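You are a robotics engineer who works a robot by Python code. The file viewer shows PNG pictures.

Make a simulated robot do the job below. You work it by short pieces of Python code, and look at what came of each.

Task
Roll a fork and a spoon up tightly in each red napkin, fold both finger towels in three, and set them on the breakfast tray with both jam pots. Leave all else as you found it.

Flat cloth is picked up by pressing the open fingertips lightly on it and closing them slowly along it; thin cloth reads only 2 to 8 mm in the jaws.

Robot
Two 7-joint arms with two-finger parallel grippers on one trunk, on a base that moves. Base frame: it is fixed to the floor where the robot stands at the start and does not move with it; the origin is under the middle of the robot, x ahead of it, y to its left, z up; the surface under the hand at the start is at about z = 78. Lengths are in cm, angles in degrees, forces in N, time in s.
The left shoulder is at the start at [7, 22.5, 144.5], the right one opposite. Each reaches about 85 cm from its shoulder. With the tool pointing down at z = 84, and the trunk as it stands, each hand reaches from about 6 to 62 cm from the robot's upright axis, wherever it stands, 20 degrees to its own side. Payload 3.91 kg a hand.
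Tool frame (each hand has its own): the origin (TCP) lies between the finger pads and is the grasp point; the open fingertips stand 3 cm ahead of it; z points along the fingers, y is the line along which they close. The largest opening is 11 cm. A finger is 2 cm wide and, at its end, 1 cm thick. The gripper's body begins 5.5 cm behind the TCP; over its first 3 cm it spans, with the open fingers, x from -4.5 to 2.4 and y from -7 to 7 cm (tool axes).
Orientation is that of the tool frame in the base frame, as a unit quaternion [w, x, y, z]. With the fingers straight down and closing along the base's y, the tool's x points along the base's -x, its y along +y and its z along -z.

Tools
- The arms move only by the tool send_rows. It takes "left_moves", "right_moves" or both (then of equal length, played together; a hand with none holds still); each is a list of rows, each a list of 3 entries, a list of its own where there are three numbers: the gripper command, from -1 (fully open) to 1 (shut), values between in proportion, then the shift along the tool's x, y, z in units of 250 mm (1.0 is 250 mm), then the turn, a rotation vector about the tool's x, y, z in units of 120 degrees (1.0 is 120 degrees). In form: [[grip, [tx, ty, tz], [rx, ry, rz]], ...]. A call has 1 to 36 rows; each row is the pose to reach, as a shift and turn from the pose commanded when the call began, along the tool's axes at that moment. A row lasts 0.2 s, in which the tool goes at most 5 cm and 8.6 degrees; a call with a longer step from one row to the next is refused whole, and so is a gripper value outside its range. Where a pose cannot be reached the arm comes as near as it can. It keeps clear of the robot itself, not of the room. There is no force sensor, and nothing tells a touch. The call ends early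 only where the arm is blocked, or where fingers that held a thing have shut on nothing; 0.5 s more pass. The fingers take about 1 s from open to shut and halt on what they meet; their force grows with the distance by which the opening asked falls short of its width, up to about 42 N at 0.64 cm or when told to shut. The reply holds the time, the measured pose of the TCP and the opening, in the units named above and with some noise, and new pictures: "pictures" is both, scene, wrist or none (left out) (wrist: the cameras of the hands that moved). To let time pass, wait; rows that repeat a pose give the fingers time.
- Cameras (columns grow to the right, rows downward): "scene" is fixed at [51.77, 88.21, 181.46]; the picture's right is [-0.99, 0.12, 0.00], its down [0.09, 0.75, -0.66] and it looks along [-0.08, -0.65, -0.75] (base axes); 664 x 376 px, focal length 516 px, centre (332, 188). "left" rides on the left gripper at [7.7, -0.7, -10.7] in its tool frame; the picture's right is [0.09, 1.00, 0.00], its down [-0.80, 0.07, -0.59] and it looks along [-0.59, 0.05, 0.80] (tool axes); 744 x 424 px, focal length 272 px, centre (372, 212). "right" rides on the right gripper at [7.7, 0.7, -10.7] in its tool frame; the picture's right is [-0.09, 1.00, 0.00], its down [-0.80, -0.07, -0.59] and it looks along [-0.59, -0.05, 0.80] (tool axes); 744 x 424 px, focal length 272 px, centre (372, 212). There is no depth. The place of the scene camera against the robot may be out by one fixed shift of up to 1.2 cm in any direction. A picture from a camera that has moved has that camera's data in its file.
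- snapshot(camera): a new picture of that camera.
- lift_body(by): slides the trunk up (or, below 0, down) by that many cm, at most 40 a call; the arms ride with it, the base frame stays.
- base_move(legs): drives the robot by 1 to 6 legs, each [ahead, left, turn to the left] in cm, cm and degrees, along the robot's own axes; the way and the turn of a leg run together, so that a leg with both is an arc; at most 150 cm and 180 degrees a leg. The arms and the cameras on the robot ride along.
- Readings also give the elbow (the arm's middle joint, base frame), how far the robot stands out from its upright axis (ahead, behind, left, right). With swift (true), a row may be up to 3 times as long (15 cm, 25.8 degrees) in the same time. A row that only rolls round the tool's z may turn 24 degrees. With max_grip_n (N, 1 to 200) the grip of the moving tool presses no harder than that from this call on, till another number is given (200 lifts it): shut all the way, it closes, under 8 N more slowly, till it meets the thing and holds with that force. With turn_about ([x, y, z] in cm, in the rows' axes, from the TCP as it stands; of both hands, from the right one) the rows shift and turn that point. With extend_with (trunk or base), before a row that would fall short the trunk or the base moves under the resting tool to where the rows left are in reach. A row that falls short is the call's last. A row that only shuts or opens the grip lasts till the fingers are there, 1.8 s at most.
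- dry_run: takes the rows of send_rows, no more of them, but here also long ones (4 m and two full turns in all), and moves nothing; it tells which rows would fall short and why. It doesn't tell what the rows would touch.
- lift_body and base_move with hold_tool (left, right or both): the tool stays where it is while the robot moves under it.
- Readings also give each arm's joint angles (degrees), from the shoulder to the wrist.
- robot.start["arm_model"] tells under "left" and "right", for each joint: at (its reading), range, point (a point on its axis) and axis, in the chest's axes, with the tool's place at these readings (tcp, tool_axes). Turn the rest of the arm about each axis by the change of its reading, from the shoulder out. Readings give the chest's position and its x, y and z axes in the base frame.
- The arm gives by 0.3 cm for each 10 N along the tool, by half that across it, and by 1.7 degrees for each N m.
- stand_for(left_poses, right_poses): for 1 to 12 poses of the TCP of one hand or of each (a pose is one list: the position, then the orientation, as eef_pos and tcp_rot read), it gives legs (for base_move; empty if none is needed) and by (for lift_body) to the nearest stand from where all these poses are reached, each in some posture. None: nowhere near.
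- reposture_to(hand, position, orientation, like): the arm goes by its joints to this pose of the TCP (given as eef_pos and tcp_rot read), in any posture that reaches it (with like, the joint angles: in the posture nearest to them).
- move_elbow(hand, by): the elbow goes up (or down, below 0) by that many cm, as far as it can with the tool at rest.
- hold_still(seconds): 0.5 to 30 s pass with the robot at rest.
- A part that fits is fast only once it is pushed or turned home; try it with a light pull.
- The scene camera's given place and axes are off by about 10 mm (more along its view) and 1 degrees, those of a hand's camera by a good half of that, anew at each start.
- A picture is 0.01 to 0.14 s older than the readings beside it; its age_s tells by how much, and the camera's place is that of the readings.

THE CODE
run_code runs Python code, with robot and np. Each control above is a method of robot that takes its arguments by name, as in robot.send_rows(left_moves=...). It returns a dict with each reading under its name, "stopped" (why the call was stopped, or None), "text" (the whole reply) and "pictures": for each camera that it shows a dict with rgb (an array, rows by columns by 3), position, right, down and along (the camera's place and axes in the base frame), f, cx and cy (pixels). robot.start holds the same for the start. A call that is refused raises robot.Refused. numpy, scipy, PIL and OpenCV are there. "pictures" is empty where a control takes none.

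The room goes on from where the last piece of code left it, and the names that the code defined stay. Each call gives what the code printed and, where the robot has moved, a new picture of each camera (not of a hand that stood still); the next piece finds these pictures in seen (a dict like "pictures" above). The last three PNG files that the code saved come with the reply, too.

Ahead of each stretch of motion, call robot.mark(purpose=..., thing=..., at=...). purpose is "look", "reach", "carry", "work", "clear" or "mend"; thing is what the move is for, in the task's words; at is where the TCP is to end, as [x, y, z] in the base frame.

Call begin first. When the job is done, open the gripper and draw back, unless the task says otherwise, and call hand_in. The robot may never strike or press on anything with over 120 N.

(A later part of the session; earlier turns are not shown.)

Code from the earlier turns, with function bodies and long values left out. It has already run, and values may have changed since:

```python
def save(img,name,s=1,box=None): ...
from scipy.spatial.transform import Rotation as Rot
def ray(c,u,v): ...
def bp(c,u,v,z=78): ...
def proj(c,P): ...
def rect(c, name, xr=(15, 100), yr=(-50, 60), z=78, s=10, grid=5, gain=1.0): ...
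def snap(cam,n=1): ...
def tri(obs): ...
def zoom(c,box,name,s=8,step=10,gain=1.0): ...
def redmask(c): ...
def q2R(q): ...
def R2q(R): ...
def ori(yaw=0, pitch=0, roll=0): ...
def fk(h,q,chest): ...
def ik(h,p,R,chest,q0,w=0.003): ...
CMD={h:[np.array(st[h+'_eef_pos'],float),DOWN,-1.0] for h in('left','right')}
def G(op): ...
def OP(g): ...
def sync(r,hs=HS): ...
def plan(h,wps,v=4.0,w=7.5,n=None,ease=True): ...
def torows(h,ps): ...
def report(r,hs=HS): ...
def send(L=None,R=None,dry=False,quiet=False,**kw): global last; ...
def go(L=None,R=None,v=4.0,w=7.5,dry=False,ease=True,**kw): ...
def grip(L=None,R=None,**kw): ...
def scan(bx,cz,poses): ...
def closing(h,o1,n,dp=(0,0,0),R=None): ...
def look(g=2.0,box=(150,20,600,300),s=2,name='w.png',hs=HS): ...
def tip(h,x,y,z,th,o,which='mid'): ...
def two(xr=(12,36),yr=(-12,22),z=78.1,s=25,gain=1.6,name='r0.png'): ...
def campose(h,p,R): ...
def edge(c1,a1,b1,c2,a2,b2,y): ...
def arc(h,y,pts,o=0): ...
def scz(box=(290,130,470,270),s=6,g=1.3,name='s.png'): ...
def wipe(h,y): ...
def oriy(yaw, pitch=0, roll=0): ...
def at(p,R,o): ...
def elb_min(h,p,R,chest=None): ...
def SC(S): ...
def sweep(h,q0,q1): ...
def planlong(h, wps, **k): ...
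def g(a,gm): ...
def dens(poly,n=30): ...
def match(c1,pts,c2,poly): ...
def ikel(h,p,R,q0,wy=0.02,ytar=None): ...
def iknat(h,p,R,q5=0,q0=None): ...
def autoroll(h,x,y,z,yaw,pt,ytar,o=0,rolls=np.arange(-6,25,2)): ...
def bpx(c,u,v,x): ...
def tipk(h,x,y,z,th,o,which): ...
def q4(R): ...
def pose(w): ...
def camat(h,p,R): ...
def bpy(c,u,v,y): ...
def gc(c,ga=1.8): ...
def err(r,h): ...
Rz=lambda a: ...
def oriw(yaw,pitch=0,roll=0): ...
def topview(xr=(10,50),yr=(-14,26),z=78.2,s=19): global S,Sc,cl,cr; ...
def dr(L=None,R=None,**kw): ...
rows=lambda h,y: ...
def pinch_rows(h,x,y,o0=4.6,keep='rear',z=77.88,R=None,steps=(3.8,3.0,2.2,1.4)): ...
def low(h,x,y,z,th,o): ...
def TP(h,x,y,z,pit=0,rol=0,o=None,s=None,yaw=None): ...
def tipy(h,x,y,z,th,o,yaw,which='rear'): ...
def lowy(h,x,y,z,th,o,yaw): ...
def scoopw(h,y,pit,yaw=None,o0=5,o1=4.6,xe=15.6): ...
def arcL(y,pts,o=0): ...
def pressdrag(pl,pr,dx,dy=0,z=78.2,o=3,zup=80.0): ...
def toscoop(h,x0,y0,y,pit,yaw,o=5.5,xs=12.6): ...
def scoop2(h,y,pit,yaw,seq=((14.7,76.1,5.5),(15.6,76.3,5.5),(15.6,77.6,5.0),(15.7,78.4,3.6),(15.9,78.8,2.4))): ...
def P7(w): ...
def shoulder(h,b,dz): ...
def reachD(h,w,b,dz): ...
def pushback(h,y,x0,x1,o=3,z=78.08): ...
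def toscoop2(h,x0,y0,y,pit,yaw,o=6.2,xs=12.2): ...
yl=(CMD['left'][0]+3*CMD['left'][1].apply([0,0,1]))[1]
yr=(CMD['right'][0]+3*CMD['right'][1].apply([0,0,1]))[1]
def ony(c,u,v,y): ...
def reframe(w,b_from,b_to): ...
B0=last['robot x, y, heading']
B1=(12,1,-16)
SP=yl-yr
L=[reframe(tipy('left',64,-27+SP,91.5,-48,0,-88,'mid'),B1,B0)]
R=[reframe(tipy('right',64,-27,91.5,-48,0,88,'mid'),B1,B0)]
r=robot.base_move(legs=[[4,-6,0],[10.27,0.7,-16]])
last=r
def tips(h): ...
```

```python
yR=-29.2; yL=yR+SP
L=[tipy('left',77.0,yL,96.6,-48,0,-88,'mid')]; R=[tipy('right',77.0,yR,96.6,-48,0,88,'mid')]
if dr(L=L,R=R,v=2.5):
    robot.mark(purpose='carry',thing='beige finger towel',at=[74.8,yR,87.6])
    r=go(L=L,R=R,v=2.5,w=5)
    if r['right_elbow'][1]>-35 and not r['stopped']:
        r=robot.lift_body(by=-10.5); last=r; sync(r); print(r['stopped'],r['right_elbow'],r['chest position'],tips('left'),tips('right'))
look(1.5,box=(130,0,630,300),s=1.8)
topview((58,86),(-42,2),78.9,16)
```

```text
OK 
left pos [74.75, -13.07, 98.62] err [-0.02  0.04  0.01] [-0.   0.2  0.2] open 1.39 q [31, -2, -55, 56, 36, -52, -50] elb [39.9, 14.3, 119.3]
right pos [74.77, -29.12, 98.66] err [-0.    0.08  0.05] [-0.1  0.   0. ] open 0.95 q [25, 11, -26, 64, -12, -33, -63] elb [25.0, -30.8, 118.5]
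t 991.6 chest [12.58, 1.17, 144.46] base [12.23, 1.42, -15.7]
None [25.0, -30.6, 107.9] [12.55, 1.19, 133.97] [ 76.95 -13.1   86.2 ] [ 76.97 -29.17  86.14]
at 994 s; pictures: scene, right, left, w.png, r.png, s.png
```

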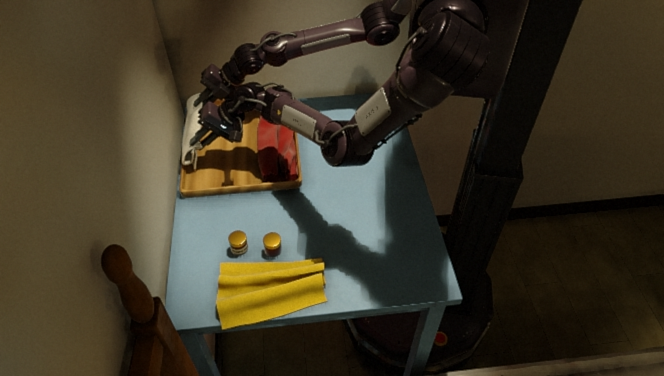

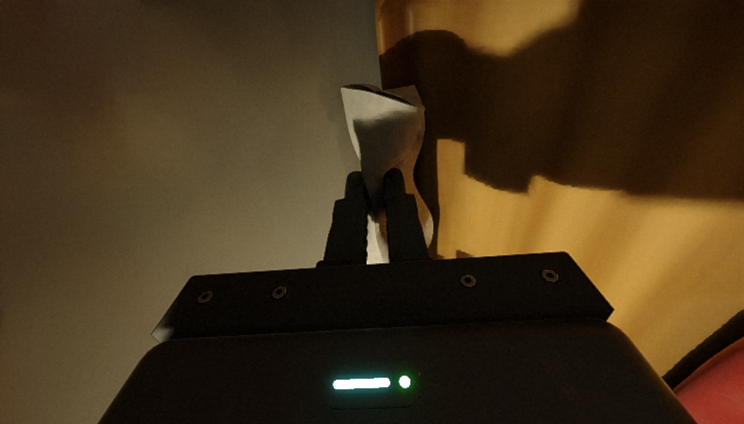

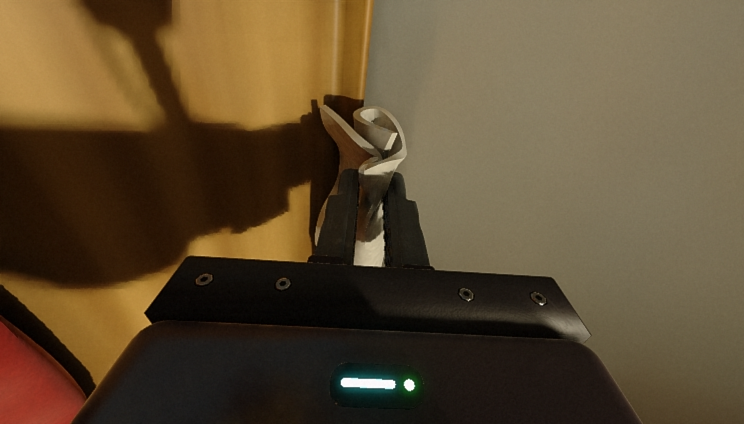

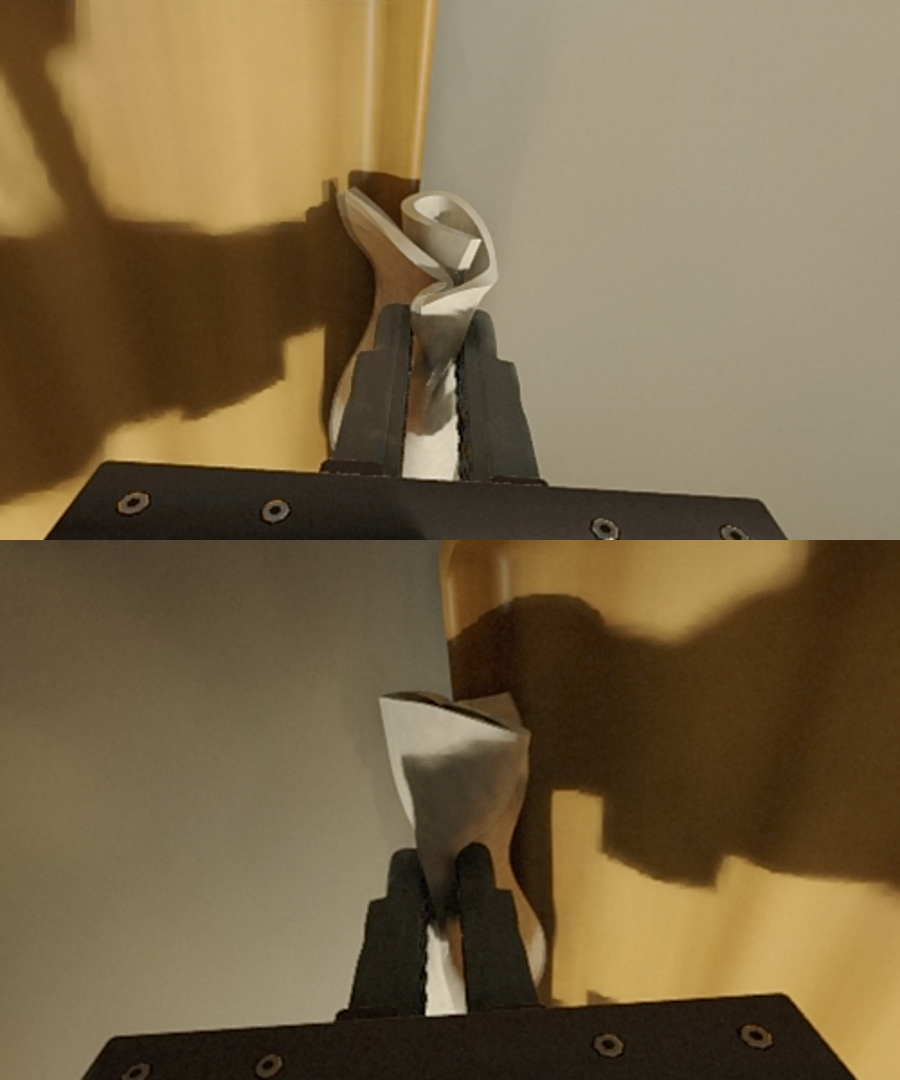

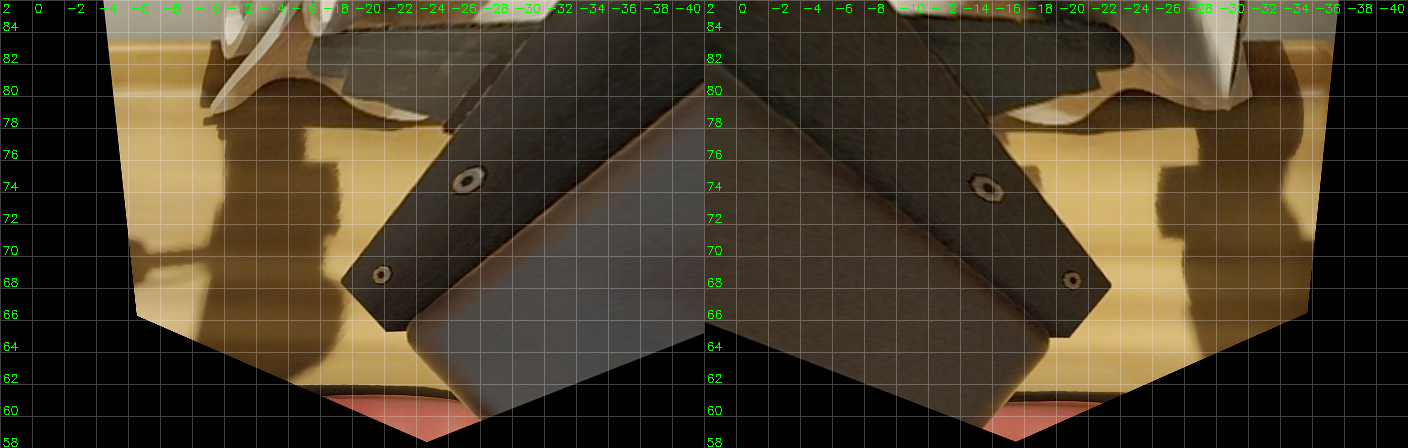

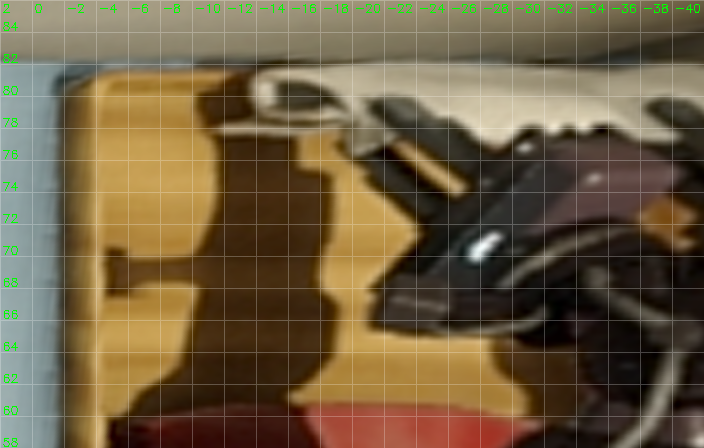

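```python
pts=[(78.7,85.3,-48),(78.7,84.3,-48),(77.4,83.9,-47),(75.7,82.8,-45),(74.4,81.4,-43),(73.8,80.35,-42)]
L=[tipy('left',x,yL,z,p,0,-88,'mid') for x,z,p in pts]; R=[tipy('right',x,yR,z,p,0,88,'mid') for x,z,p in pts]
if dr(L=L,R=R,v=1.2):
    robot.mark(purpose='carry',thing='beige finger towel',at=list(map(float,R[-1][0])))
    r=go(L=L,R=R,v=1.2,w=5)
look(1.5,box=(230,30,530,280),s=2.2)
topview((60,86),(-42,2),79.2,16)
```

```text
OK 
left pos [71.78, -13.12, 82.43] err [-0.01 -0.01 -0.15] [-0.  -0.2 -0.4] open 1.37 q [28, -4, -53, 50, 31, -49, -46] elb [38.2, 13.5, 108.2]
right pos [71.8, -29.16, 82.59] err [0.01 0.04 0.01] [ 0.3 -0.3 -0.1] open 0.95 q [24, 11, -27, 58, -13, -32, -64] elb [24.4, -30.4, 107.5]
t 996.4 chest [12.53, 1.18, 133.97] base [12.23, 1.42, -15.7]
at 996 s; pictures: scene, right, left, w.png, r.png, s.png
```

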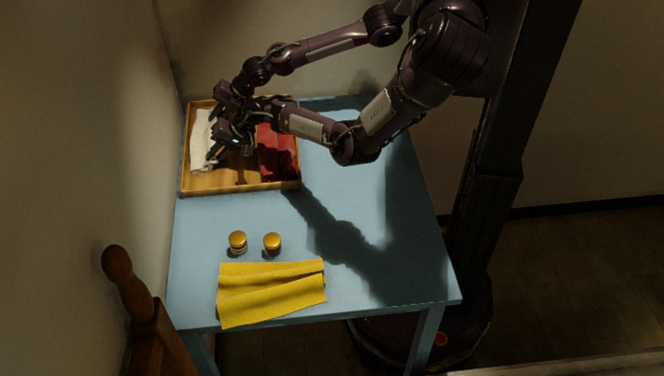

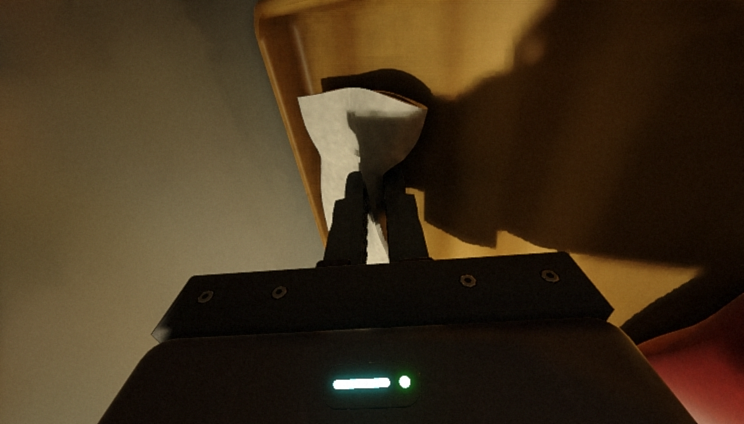

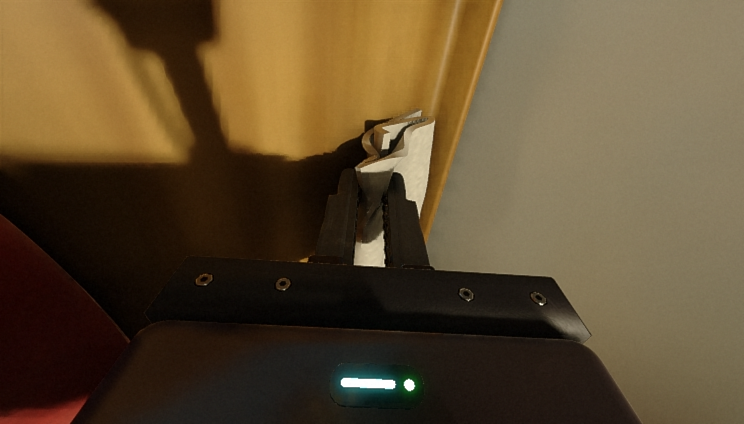

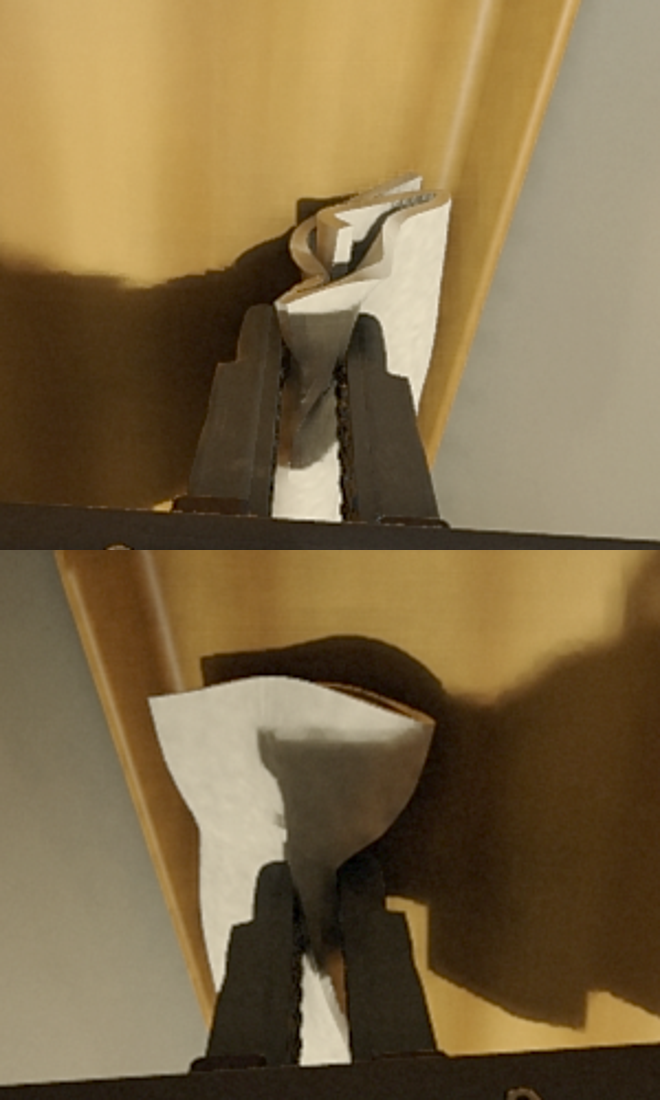

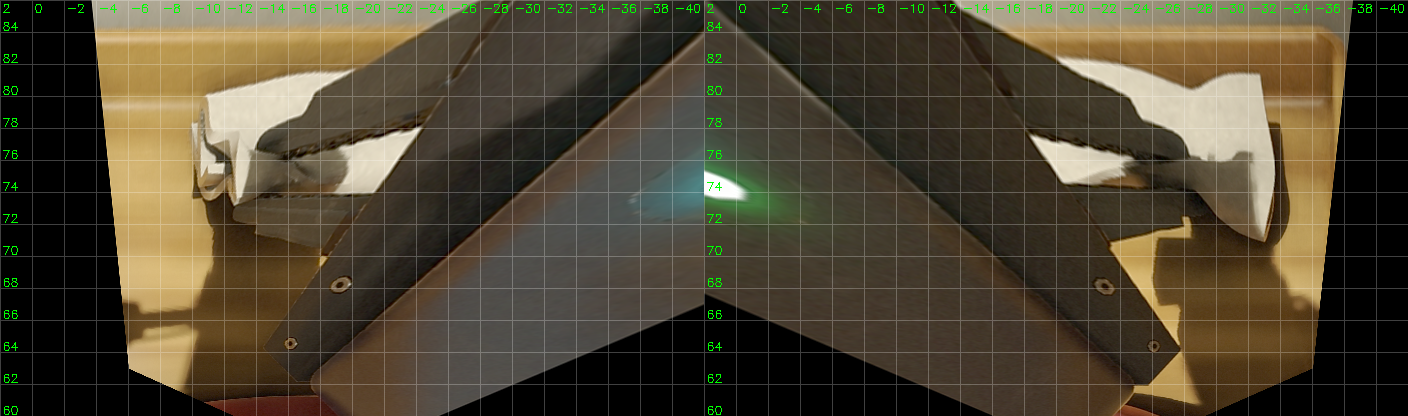

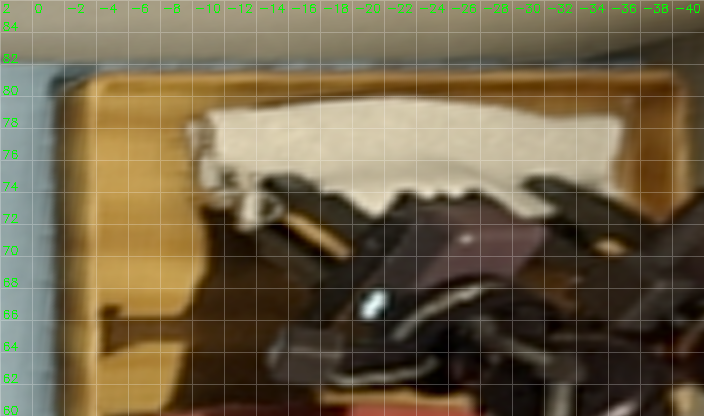

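```python
pts=[(73.3,79.95,-42,2.4),(73.2,79.95,-42,3.6),(71.5,79.9,-40,4.0),(69.6,80.1,-37,4.0),(68.0,82.5,-35,4.0),(66,86,-35,4.0)]
L=[tipy('left',x,yL,z,p,o,-88,'rear') for x,z,p,o in pts]; R=[tipy('right',x,yR,z,p,o,88,'rear') for x,z,p,o in pts]
if dr(L=L,R=R,v=1.2):
    robot.mark(purpose='clear',thing='beige finger towel',at=list(map(float,R[-1][0])))
    r=go(L=L[:2],R=R[:2],v=0.6,quiet=True)
    r=go(L=[w+(1.1,) for w in L[2:4]]+L[4:],R=[w+(1.1,) for w in R[2:4]]+R[4:],v=2.2,w=5)
look(1.5,box=(200,20,560,280),s=2.0)
topview((60,86),(-42,2),79.5,16)
```

```text
OK 
left pos [65.81, -13.03, 89.52] err [-0.11  0.01 -0.08] [-0.1 -0.3 -0.1] open 3.98 q [24, 3, -58, 76, 39, -72, -53] elb [37.8, 17.6, 107.1]
right pos [66.01, -29.16, 89.62] err [0.09 0.11 0.02] [-0.  -0.1  0. ] open 4.05 q [14, 15, -18, 84, -27, -54, -56] elb [19.4, -31.4, 106.2]
t 1000.6 chest [12.49, 1.19, 133.96] base [12.23, 1.42, -15.7]
at 1001 s; pictures: scene, right, left, w.png, r.png, s.png
```

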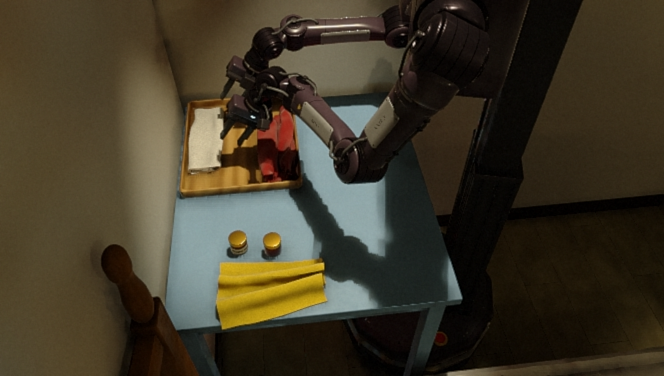

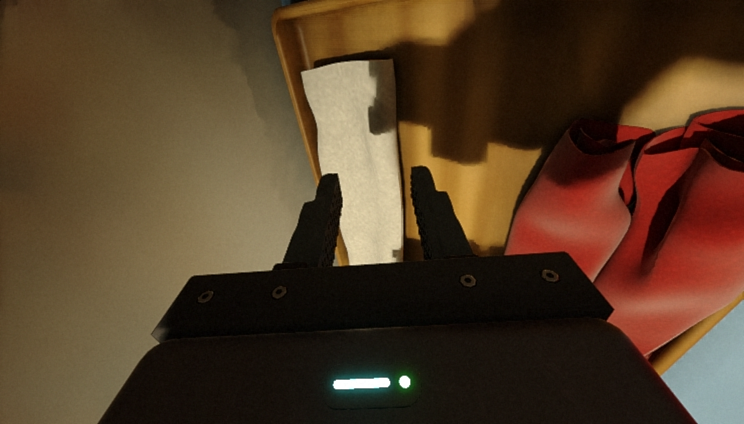

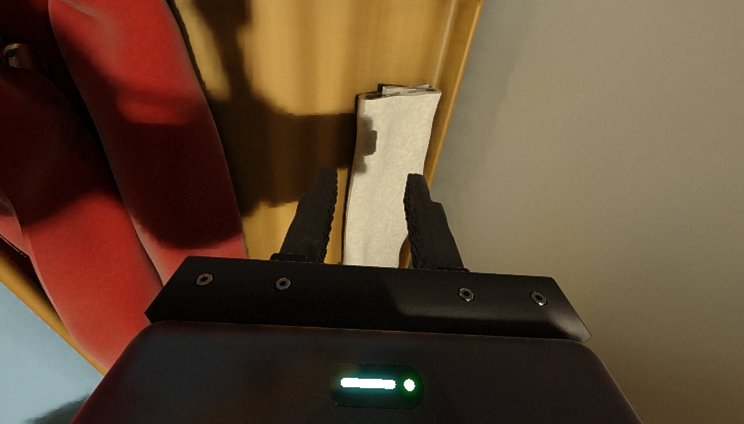

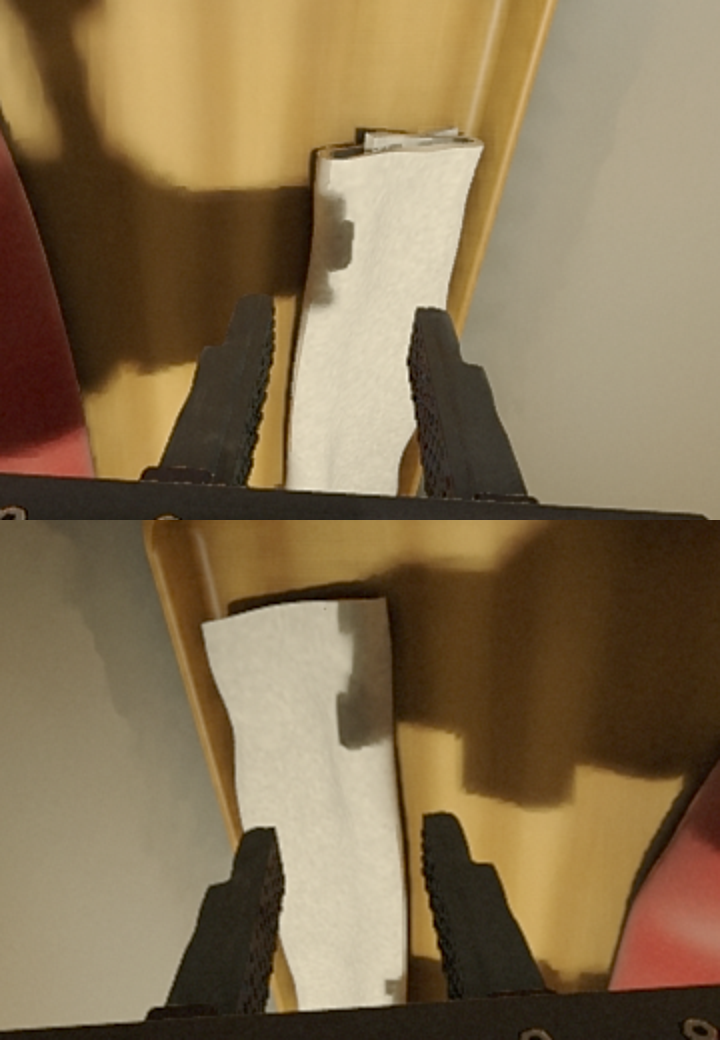

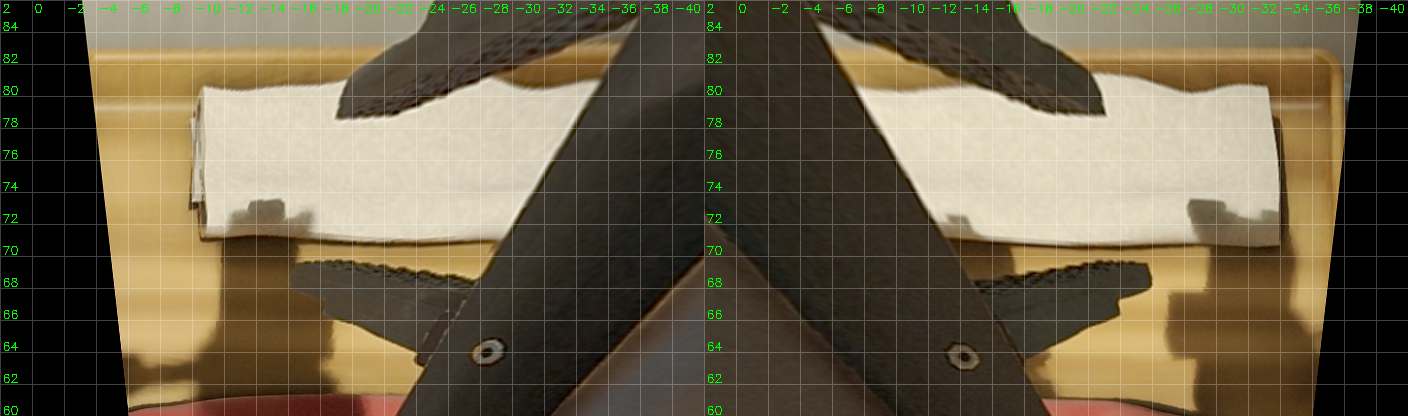

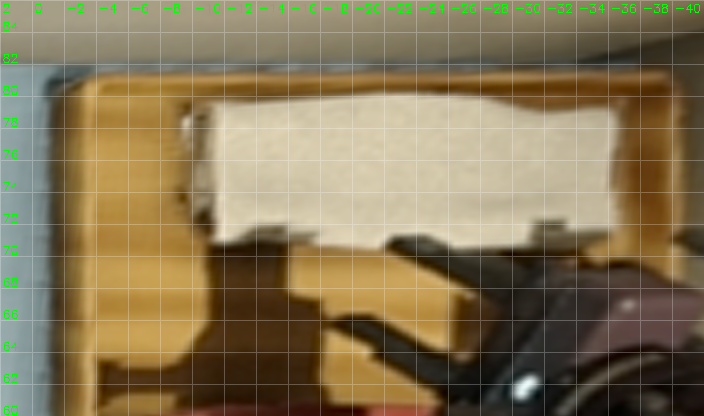

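```python
robot.mark(purpose='clear',thing='beige finger towel',at=[66,-29.2,100])
r=robot.lift_body(by=10.5); last=r; sync(r); print(r['stopped'],r['right_elbow'],r['chest position'])
robot.mark(purpose='reach',thing='yellow finger towel',at=[53,8.3,100])
r=robot.base_move(legs=[[-10.27,-0.7,15.7],[-4.26,5.62,0]]); last=r; sync(r)
print(r['stopped'],r['robot x, y, heading'],tips('left'),tips('right'),r['right_elbow'],r['left_elbow'])
look(1.3,box=(200,0,744,300),s=1.8,hs=('left',))
c=scz((200,215,350,340),7)
```

```text
None [19.3, -31.4, 116.7] [12.53, 1.15, 144.46]
None [-2.5, 8.16, 0.1] [54.76  9.22 97.65] [59.25 -6.36 97.83] [13.5, -21.7, 116.7] [17.8, 30.3, 117.5]
at 1005 s; pictures: scene, right, left, w.png, s.png
```

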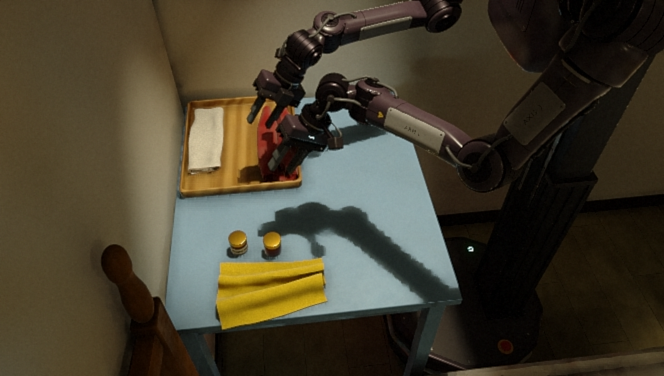

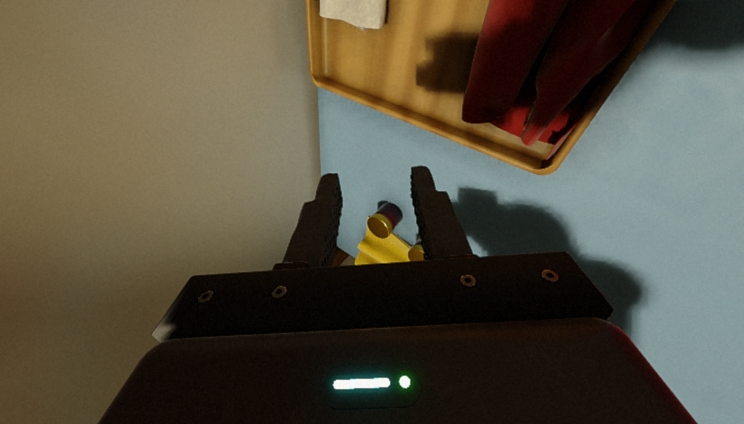

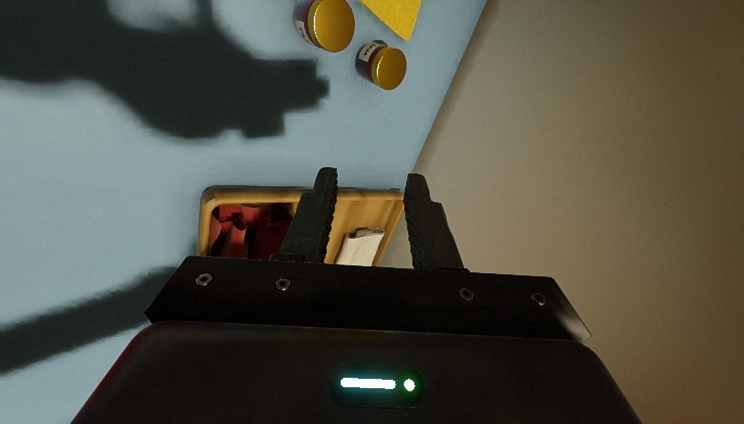

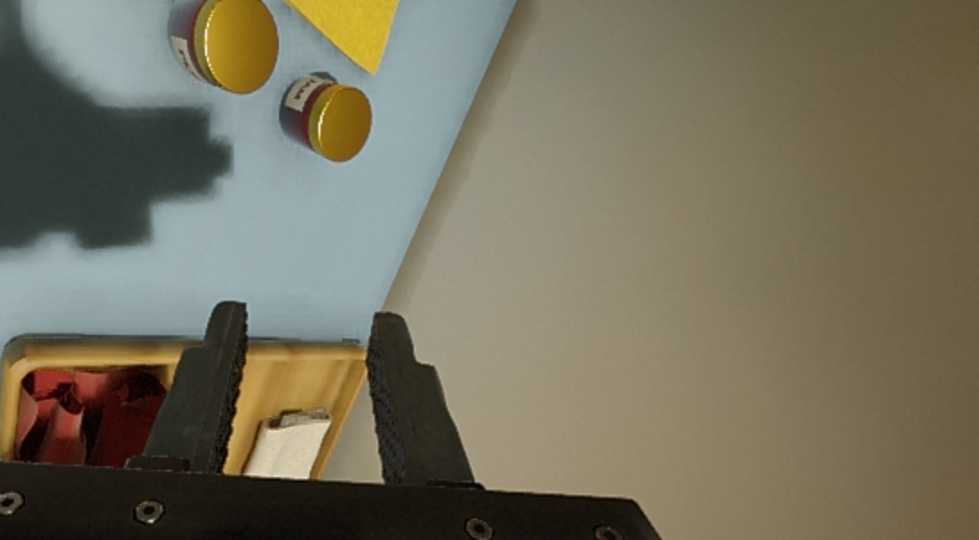

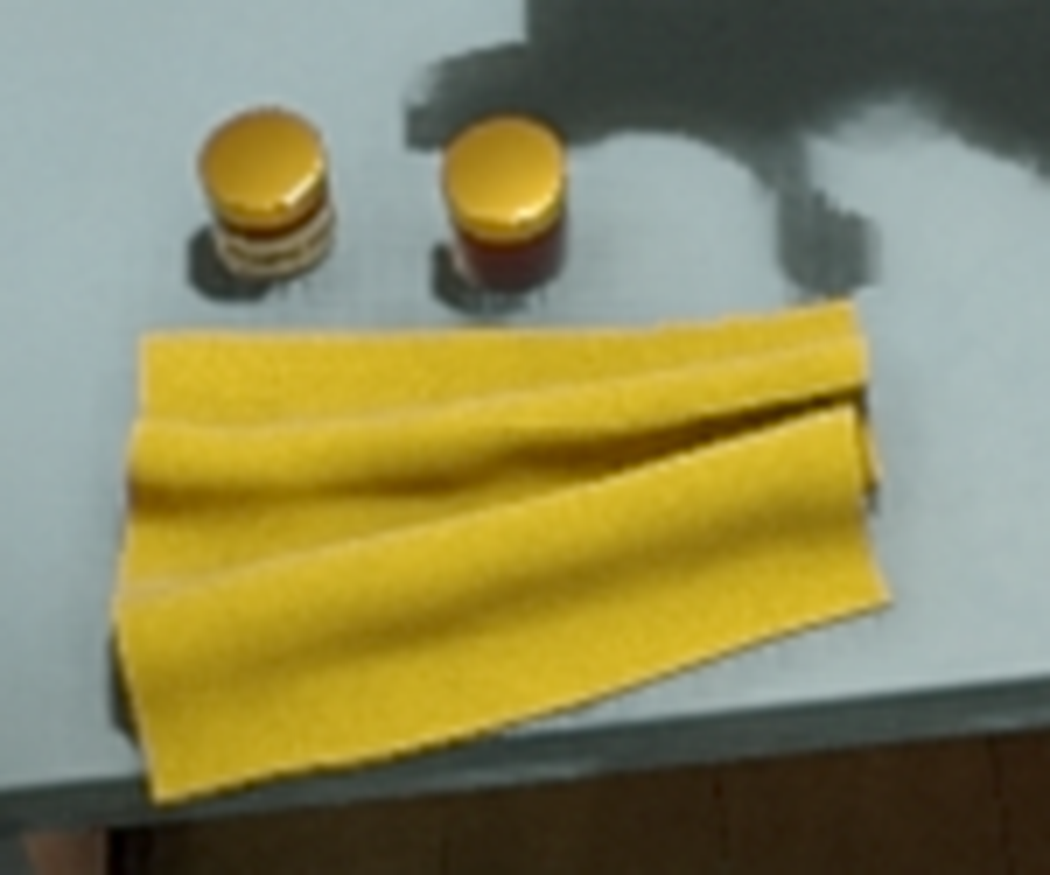

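```python
L=[TP('left',49,20,93,pit=-20,yaw=-35,o=7),TP('left',47.5,26.5,85,pit=-10,yaw=0,o=9.5)]
R=[TP('right',45,-1,93,pit=-15,yaw=97,o=7),TP('right',33,5,87,pit=0,o=10.6)]
if dr(L=L,R=R,v=3.5):
    robot.mark(purpose='reach',thing='yellow finger towel',at=list(map(float,L[-1][0])))
    r=go(L=L,R=R,v=3.5)
look(1.2,box=(200,20,560,280),s=2.8,hs=('left',))
cl=snap('left',3); S=snap('scene',3); Sc=SC(S)
rect(gc(cl,1.2),'r.png',(42,74),(12,40),78.35,28,2)
```

```text
OK 
left pos [47.13, 26.33, 87.87] err [ 0.15 -0.17 -0.08] [-0.1  0.2  0.1] open 9.59 q [5, -9, -1, 75, 25, -68, -23] elb [9.1, 25.6, 115.1]
right pos [33.12, 4.79, 89.92] err [ 0.12 -0.21 -0.08] [-0.  -0.2  0.2] open 10.57 q [-4, 5, -32, 90, -19, -84, -39] elb [4.3, -16.1, 114.4]
t 1008.6 chest [-2.04, 7.81, 144.46] base [-2.47, 8.13, 0.1]
at 1009 s; pictures: scene, right, left, w.png, r.png
```

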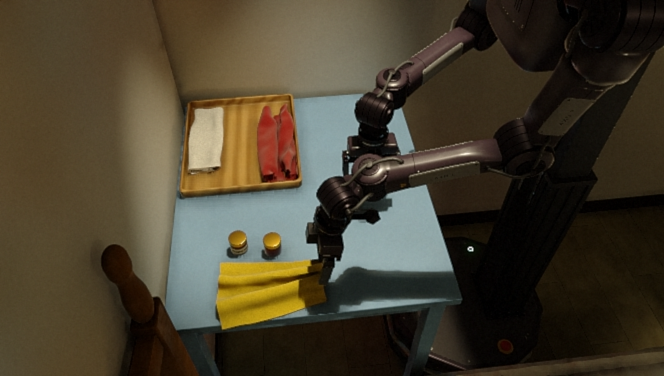

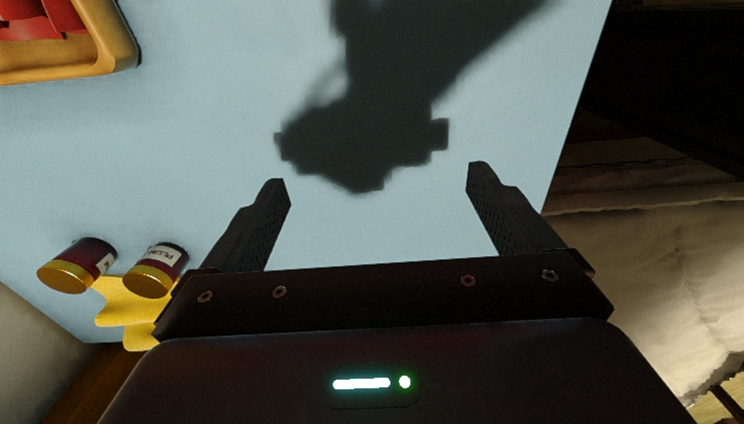

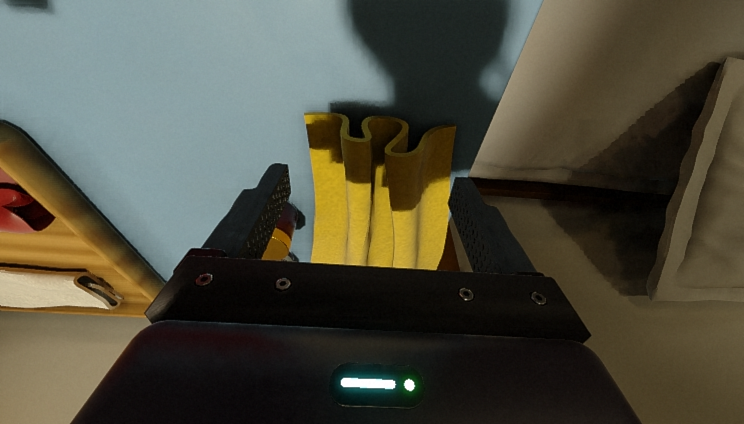

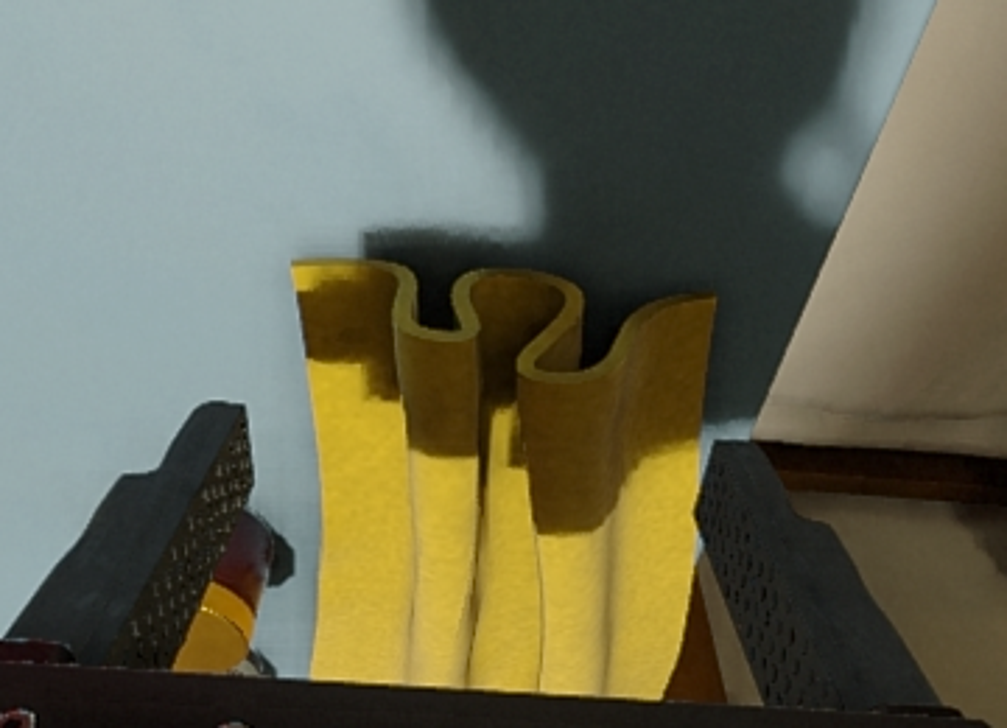

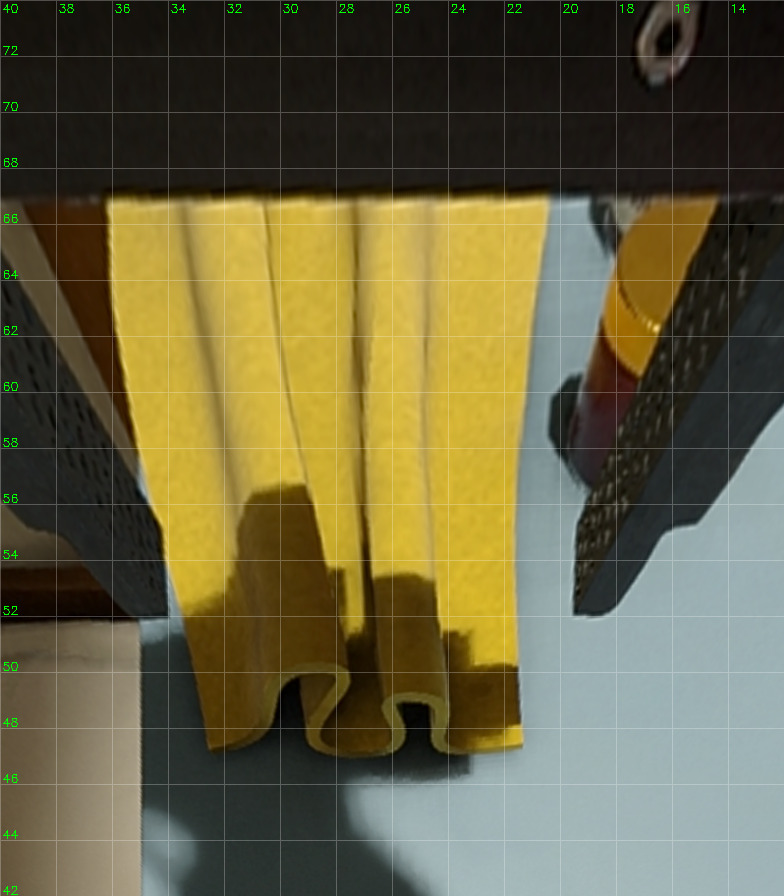

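```python
La=[TP('left',49.6,27.5,81,pit=-4,yaw=0,o=8.6),TP('left',50,27.55,79.3,pit=-3,yaw=0,o=8.6),TP('left',50,27.55,78.25,pit=-3,yaw=0,o=8.6,s=0.9)]
Lb=[TP('left',44,28.1,78.25,pit=-2,yaw=0,o=8.6),TP('left',34,28.0,78.22,pit=0,yaw=0,o=8.6)]
if dr(L=La+Lb,v=2.2):
    robot.mark(purpose='reach',thing='yellow finger towel',at=list(map(float,La[-1][0])))
    r=go(L=La,v=2.0,quiet=True); print(err(r,'left'))
    robot.mark(purpose='work',thing='yellow finger towel',at=list(map(float,Lb[-1][0])))
    r=go(L=Lb,v=1.8)
look(1.2,box=(150,20,600,280),s=2.2,hs=('left',))
c=scz((200,205,420,340),5)
```

```text
OK 
[ 0.18700787 -0.14        0.1641114 ]
left pos [34.28, 27.91, 81.41] err [ 0.28 -0.09  0.19] [ 0.1 -0.3  0.1] open 8.59 q [-10, -9, 1, 80, 23, -68, -24] elb [1.5, 25.8, 114.9]
t 1012.6 chest [-2.14, 7.79, 144.46] base [-2.47, 8.13, 0.1]
at 1013 s; pictures: scene, left, w.png, s.png
```

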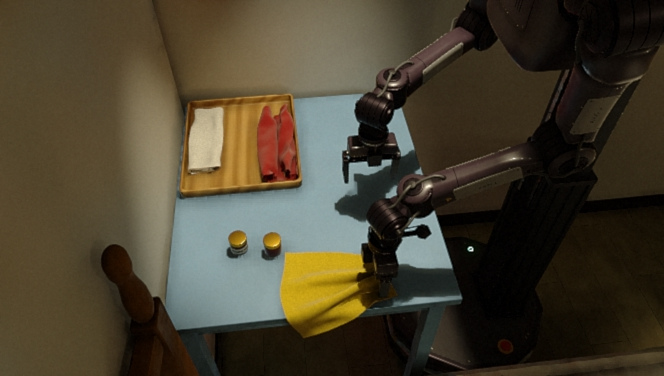

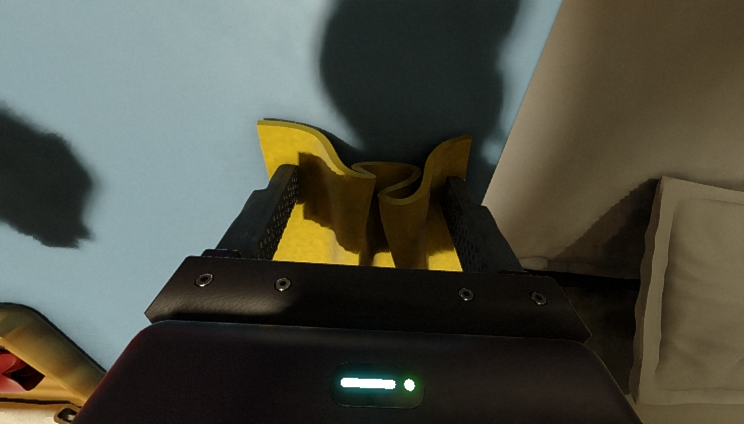

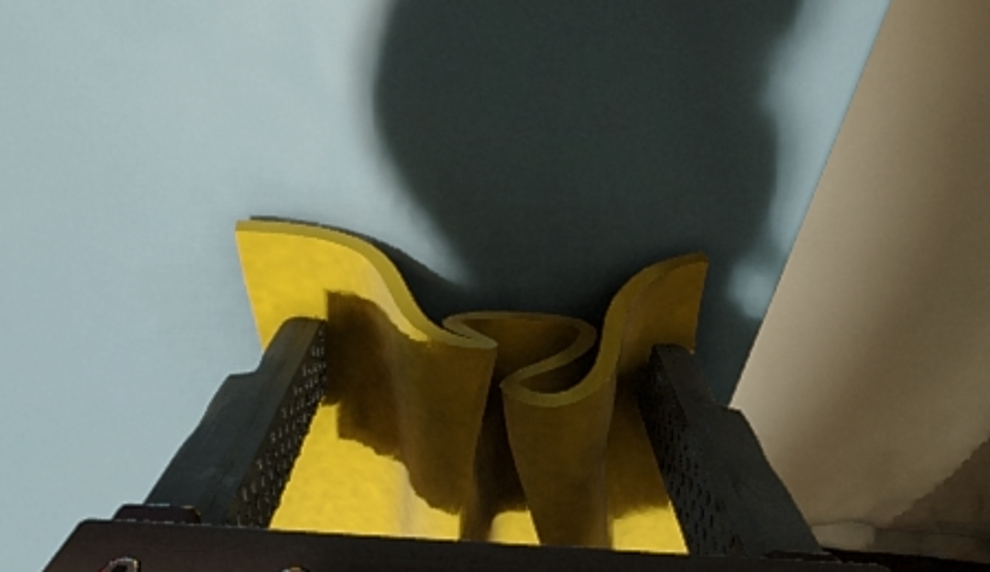

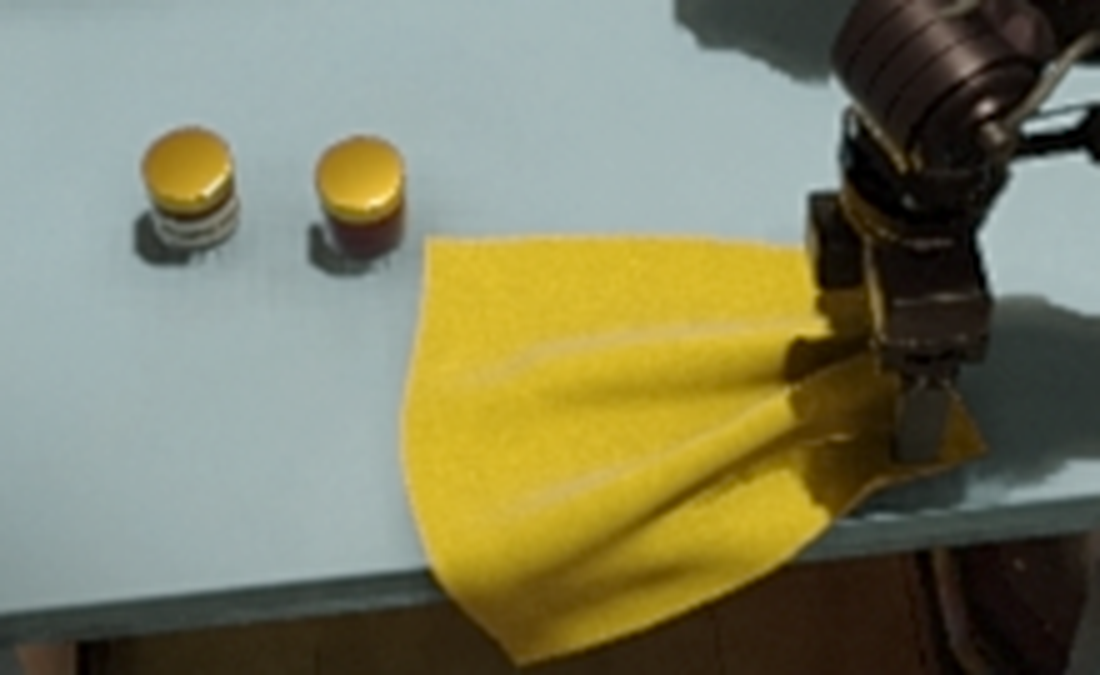

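```python
Lb=[TP('left',28,25.0,78.22,pit=0,yaw=0,o=8.6),TP('left',22.3,21.0,78.22,pit=0,yaw=0,o=8.6)]
Rb=[TP('right',33,-1,87,o=10.6)]
if dr(L=Lb,v=1.8):
    robot.mark(purpose='work',thing='yellow finger towel',at=list(map(float,Lb[-1][0])))
    r=go(L=Lb,v=1.6)
look(1.2,box=(150,20,600,280),s=2.2,hs=('left',))
S=snap('scene',3); rect(gc(SC(S),1.3),'s.png',(12,52),(0,46),78.3,20,2)
```

```text
OK 
left pos [22.6, 20.91, 81.4] err [ 0.3  -0.09  0.18] [ 0.1 -0.2  0.2] open 8.59 q [-29, -6, -15, 92, 27, -62, -14] elb [-8.1, 26.6, 117.51]
t 1015.0 chest [-2.21, 7.8, 144.47] base [-2.47, 8.13, 0.1]
at 1015 s; pictures: scene, left, w.png, s.png
```

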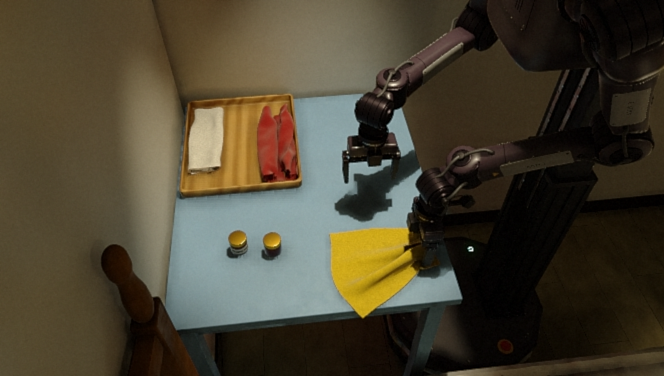

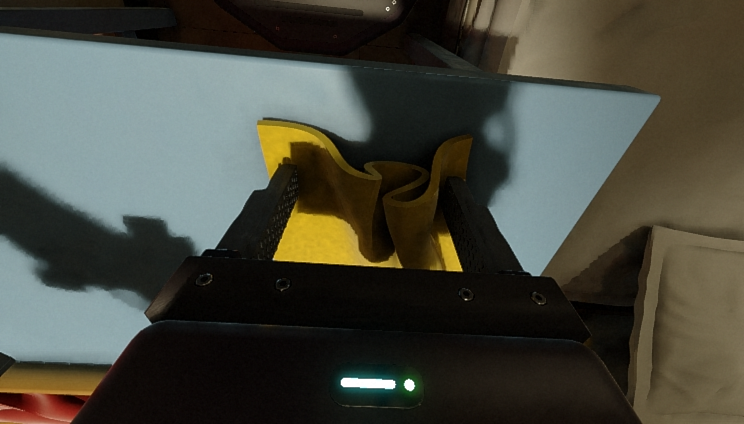

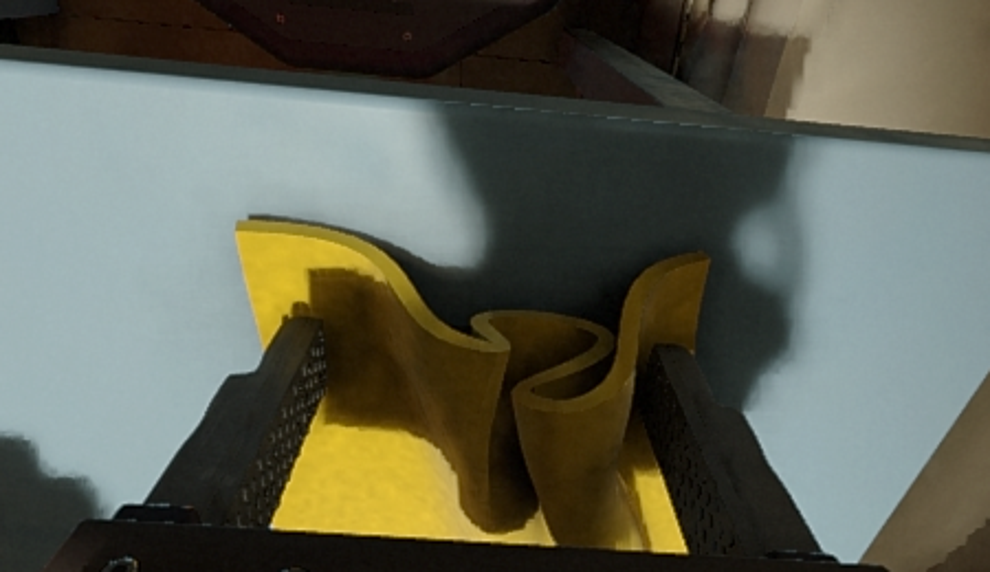

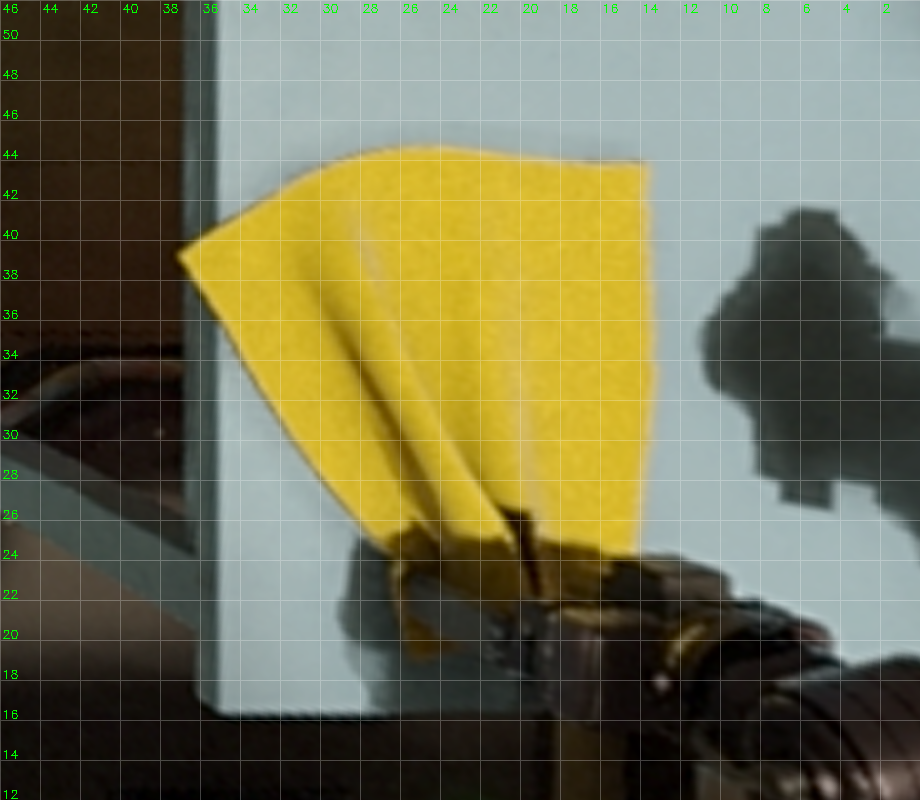

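```python
L=[TP('left',22.3,21.0,80.6,yaw=0,o=9),TP('left',23,23.5,85,yaw=-20,o=9),TP('left',27,29,87.5,yaw=-65,o=9.5),TP('left',29,29,87,yaw=-90,o=10.6)]
R=[TP('right',33,5.5,86.8,o=10.6,s=0.8),TP('right',32.5,8,85.5,o=10.6,s=1.5),TP('right',31.8,13.5,83,o=10.6),TP('right',31.6,15.4,80.3,o=10.6)]
R2=[TP('right',31.6,15.4,78.25,o=10.6,s=0.9)]
R3=[TP('right',31.0,5,78.22,o=10.6),TP('right',29.5,-3.6,78.22,o=10.6)]
if dr(L=L,R=R,v=3,w=8):
    robot.mark(purpose='reach',thing='yellow finger towel',at=list(map(float,R2[-1][0])))
    r=go(L=L,R=R,v=3,w=8)
look(1.2,box=(150,20,600,280),s=2.0)
S=snap('scene',3); rect(gc(SC(S),1.3),'s.png',(12,52),(0,46),78.3,20,2)
cr=snap('right',3); rect(gc(cr,1.2),'r.png',(14,48),(4,30),78.35,24,2)
```

```text
OK 
left pos [29.13, 28.83, 89.93] err [ 0.13 -0.17 -0.07] [-0.2  0.3  0.2] open 10.69 q [-24, 3, 0, 106, -19, -81, -70] elb [-5.8, 31.9, 116.3]
right pos [31.63, 15.22, 83.26] err [ 0.03 -0.18 -0.04] [-0.1 -0.1  0.2] open 10.57 q [8, -5, -50, 64, -10, -72, -31] elb [9.99, -10.8, 115.2]
t 1019.6 chest [-2.15, 7.92, 144.46] base [-2.47, 8.13, 0.1]
at 1020 s; pictures: scene, right, left, w.png, s.png, r.png
```

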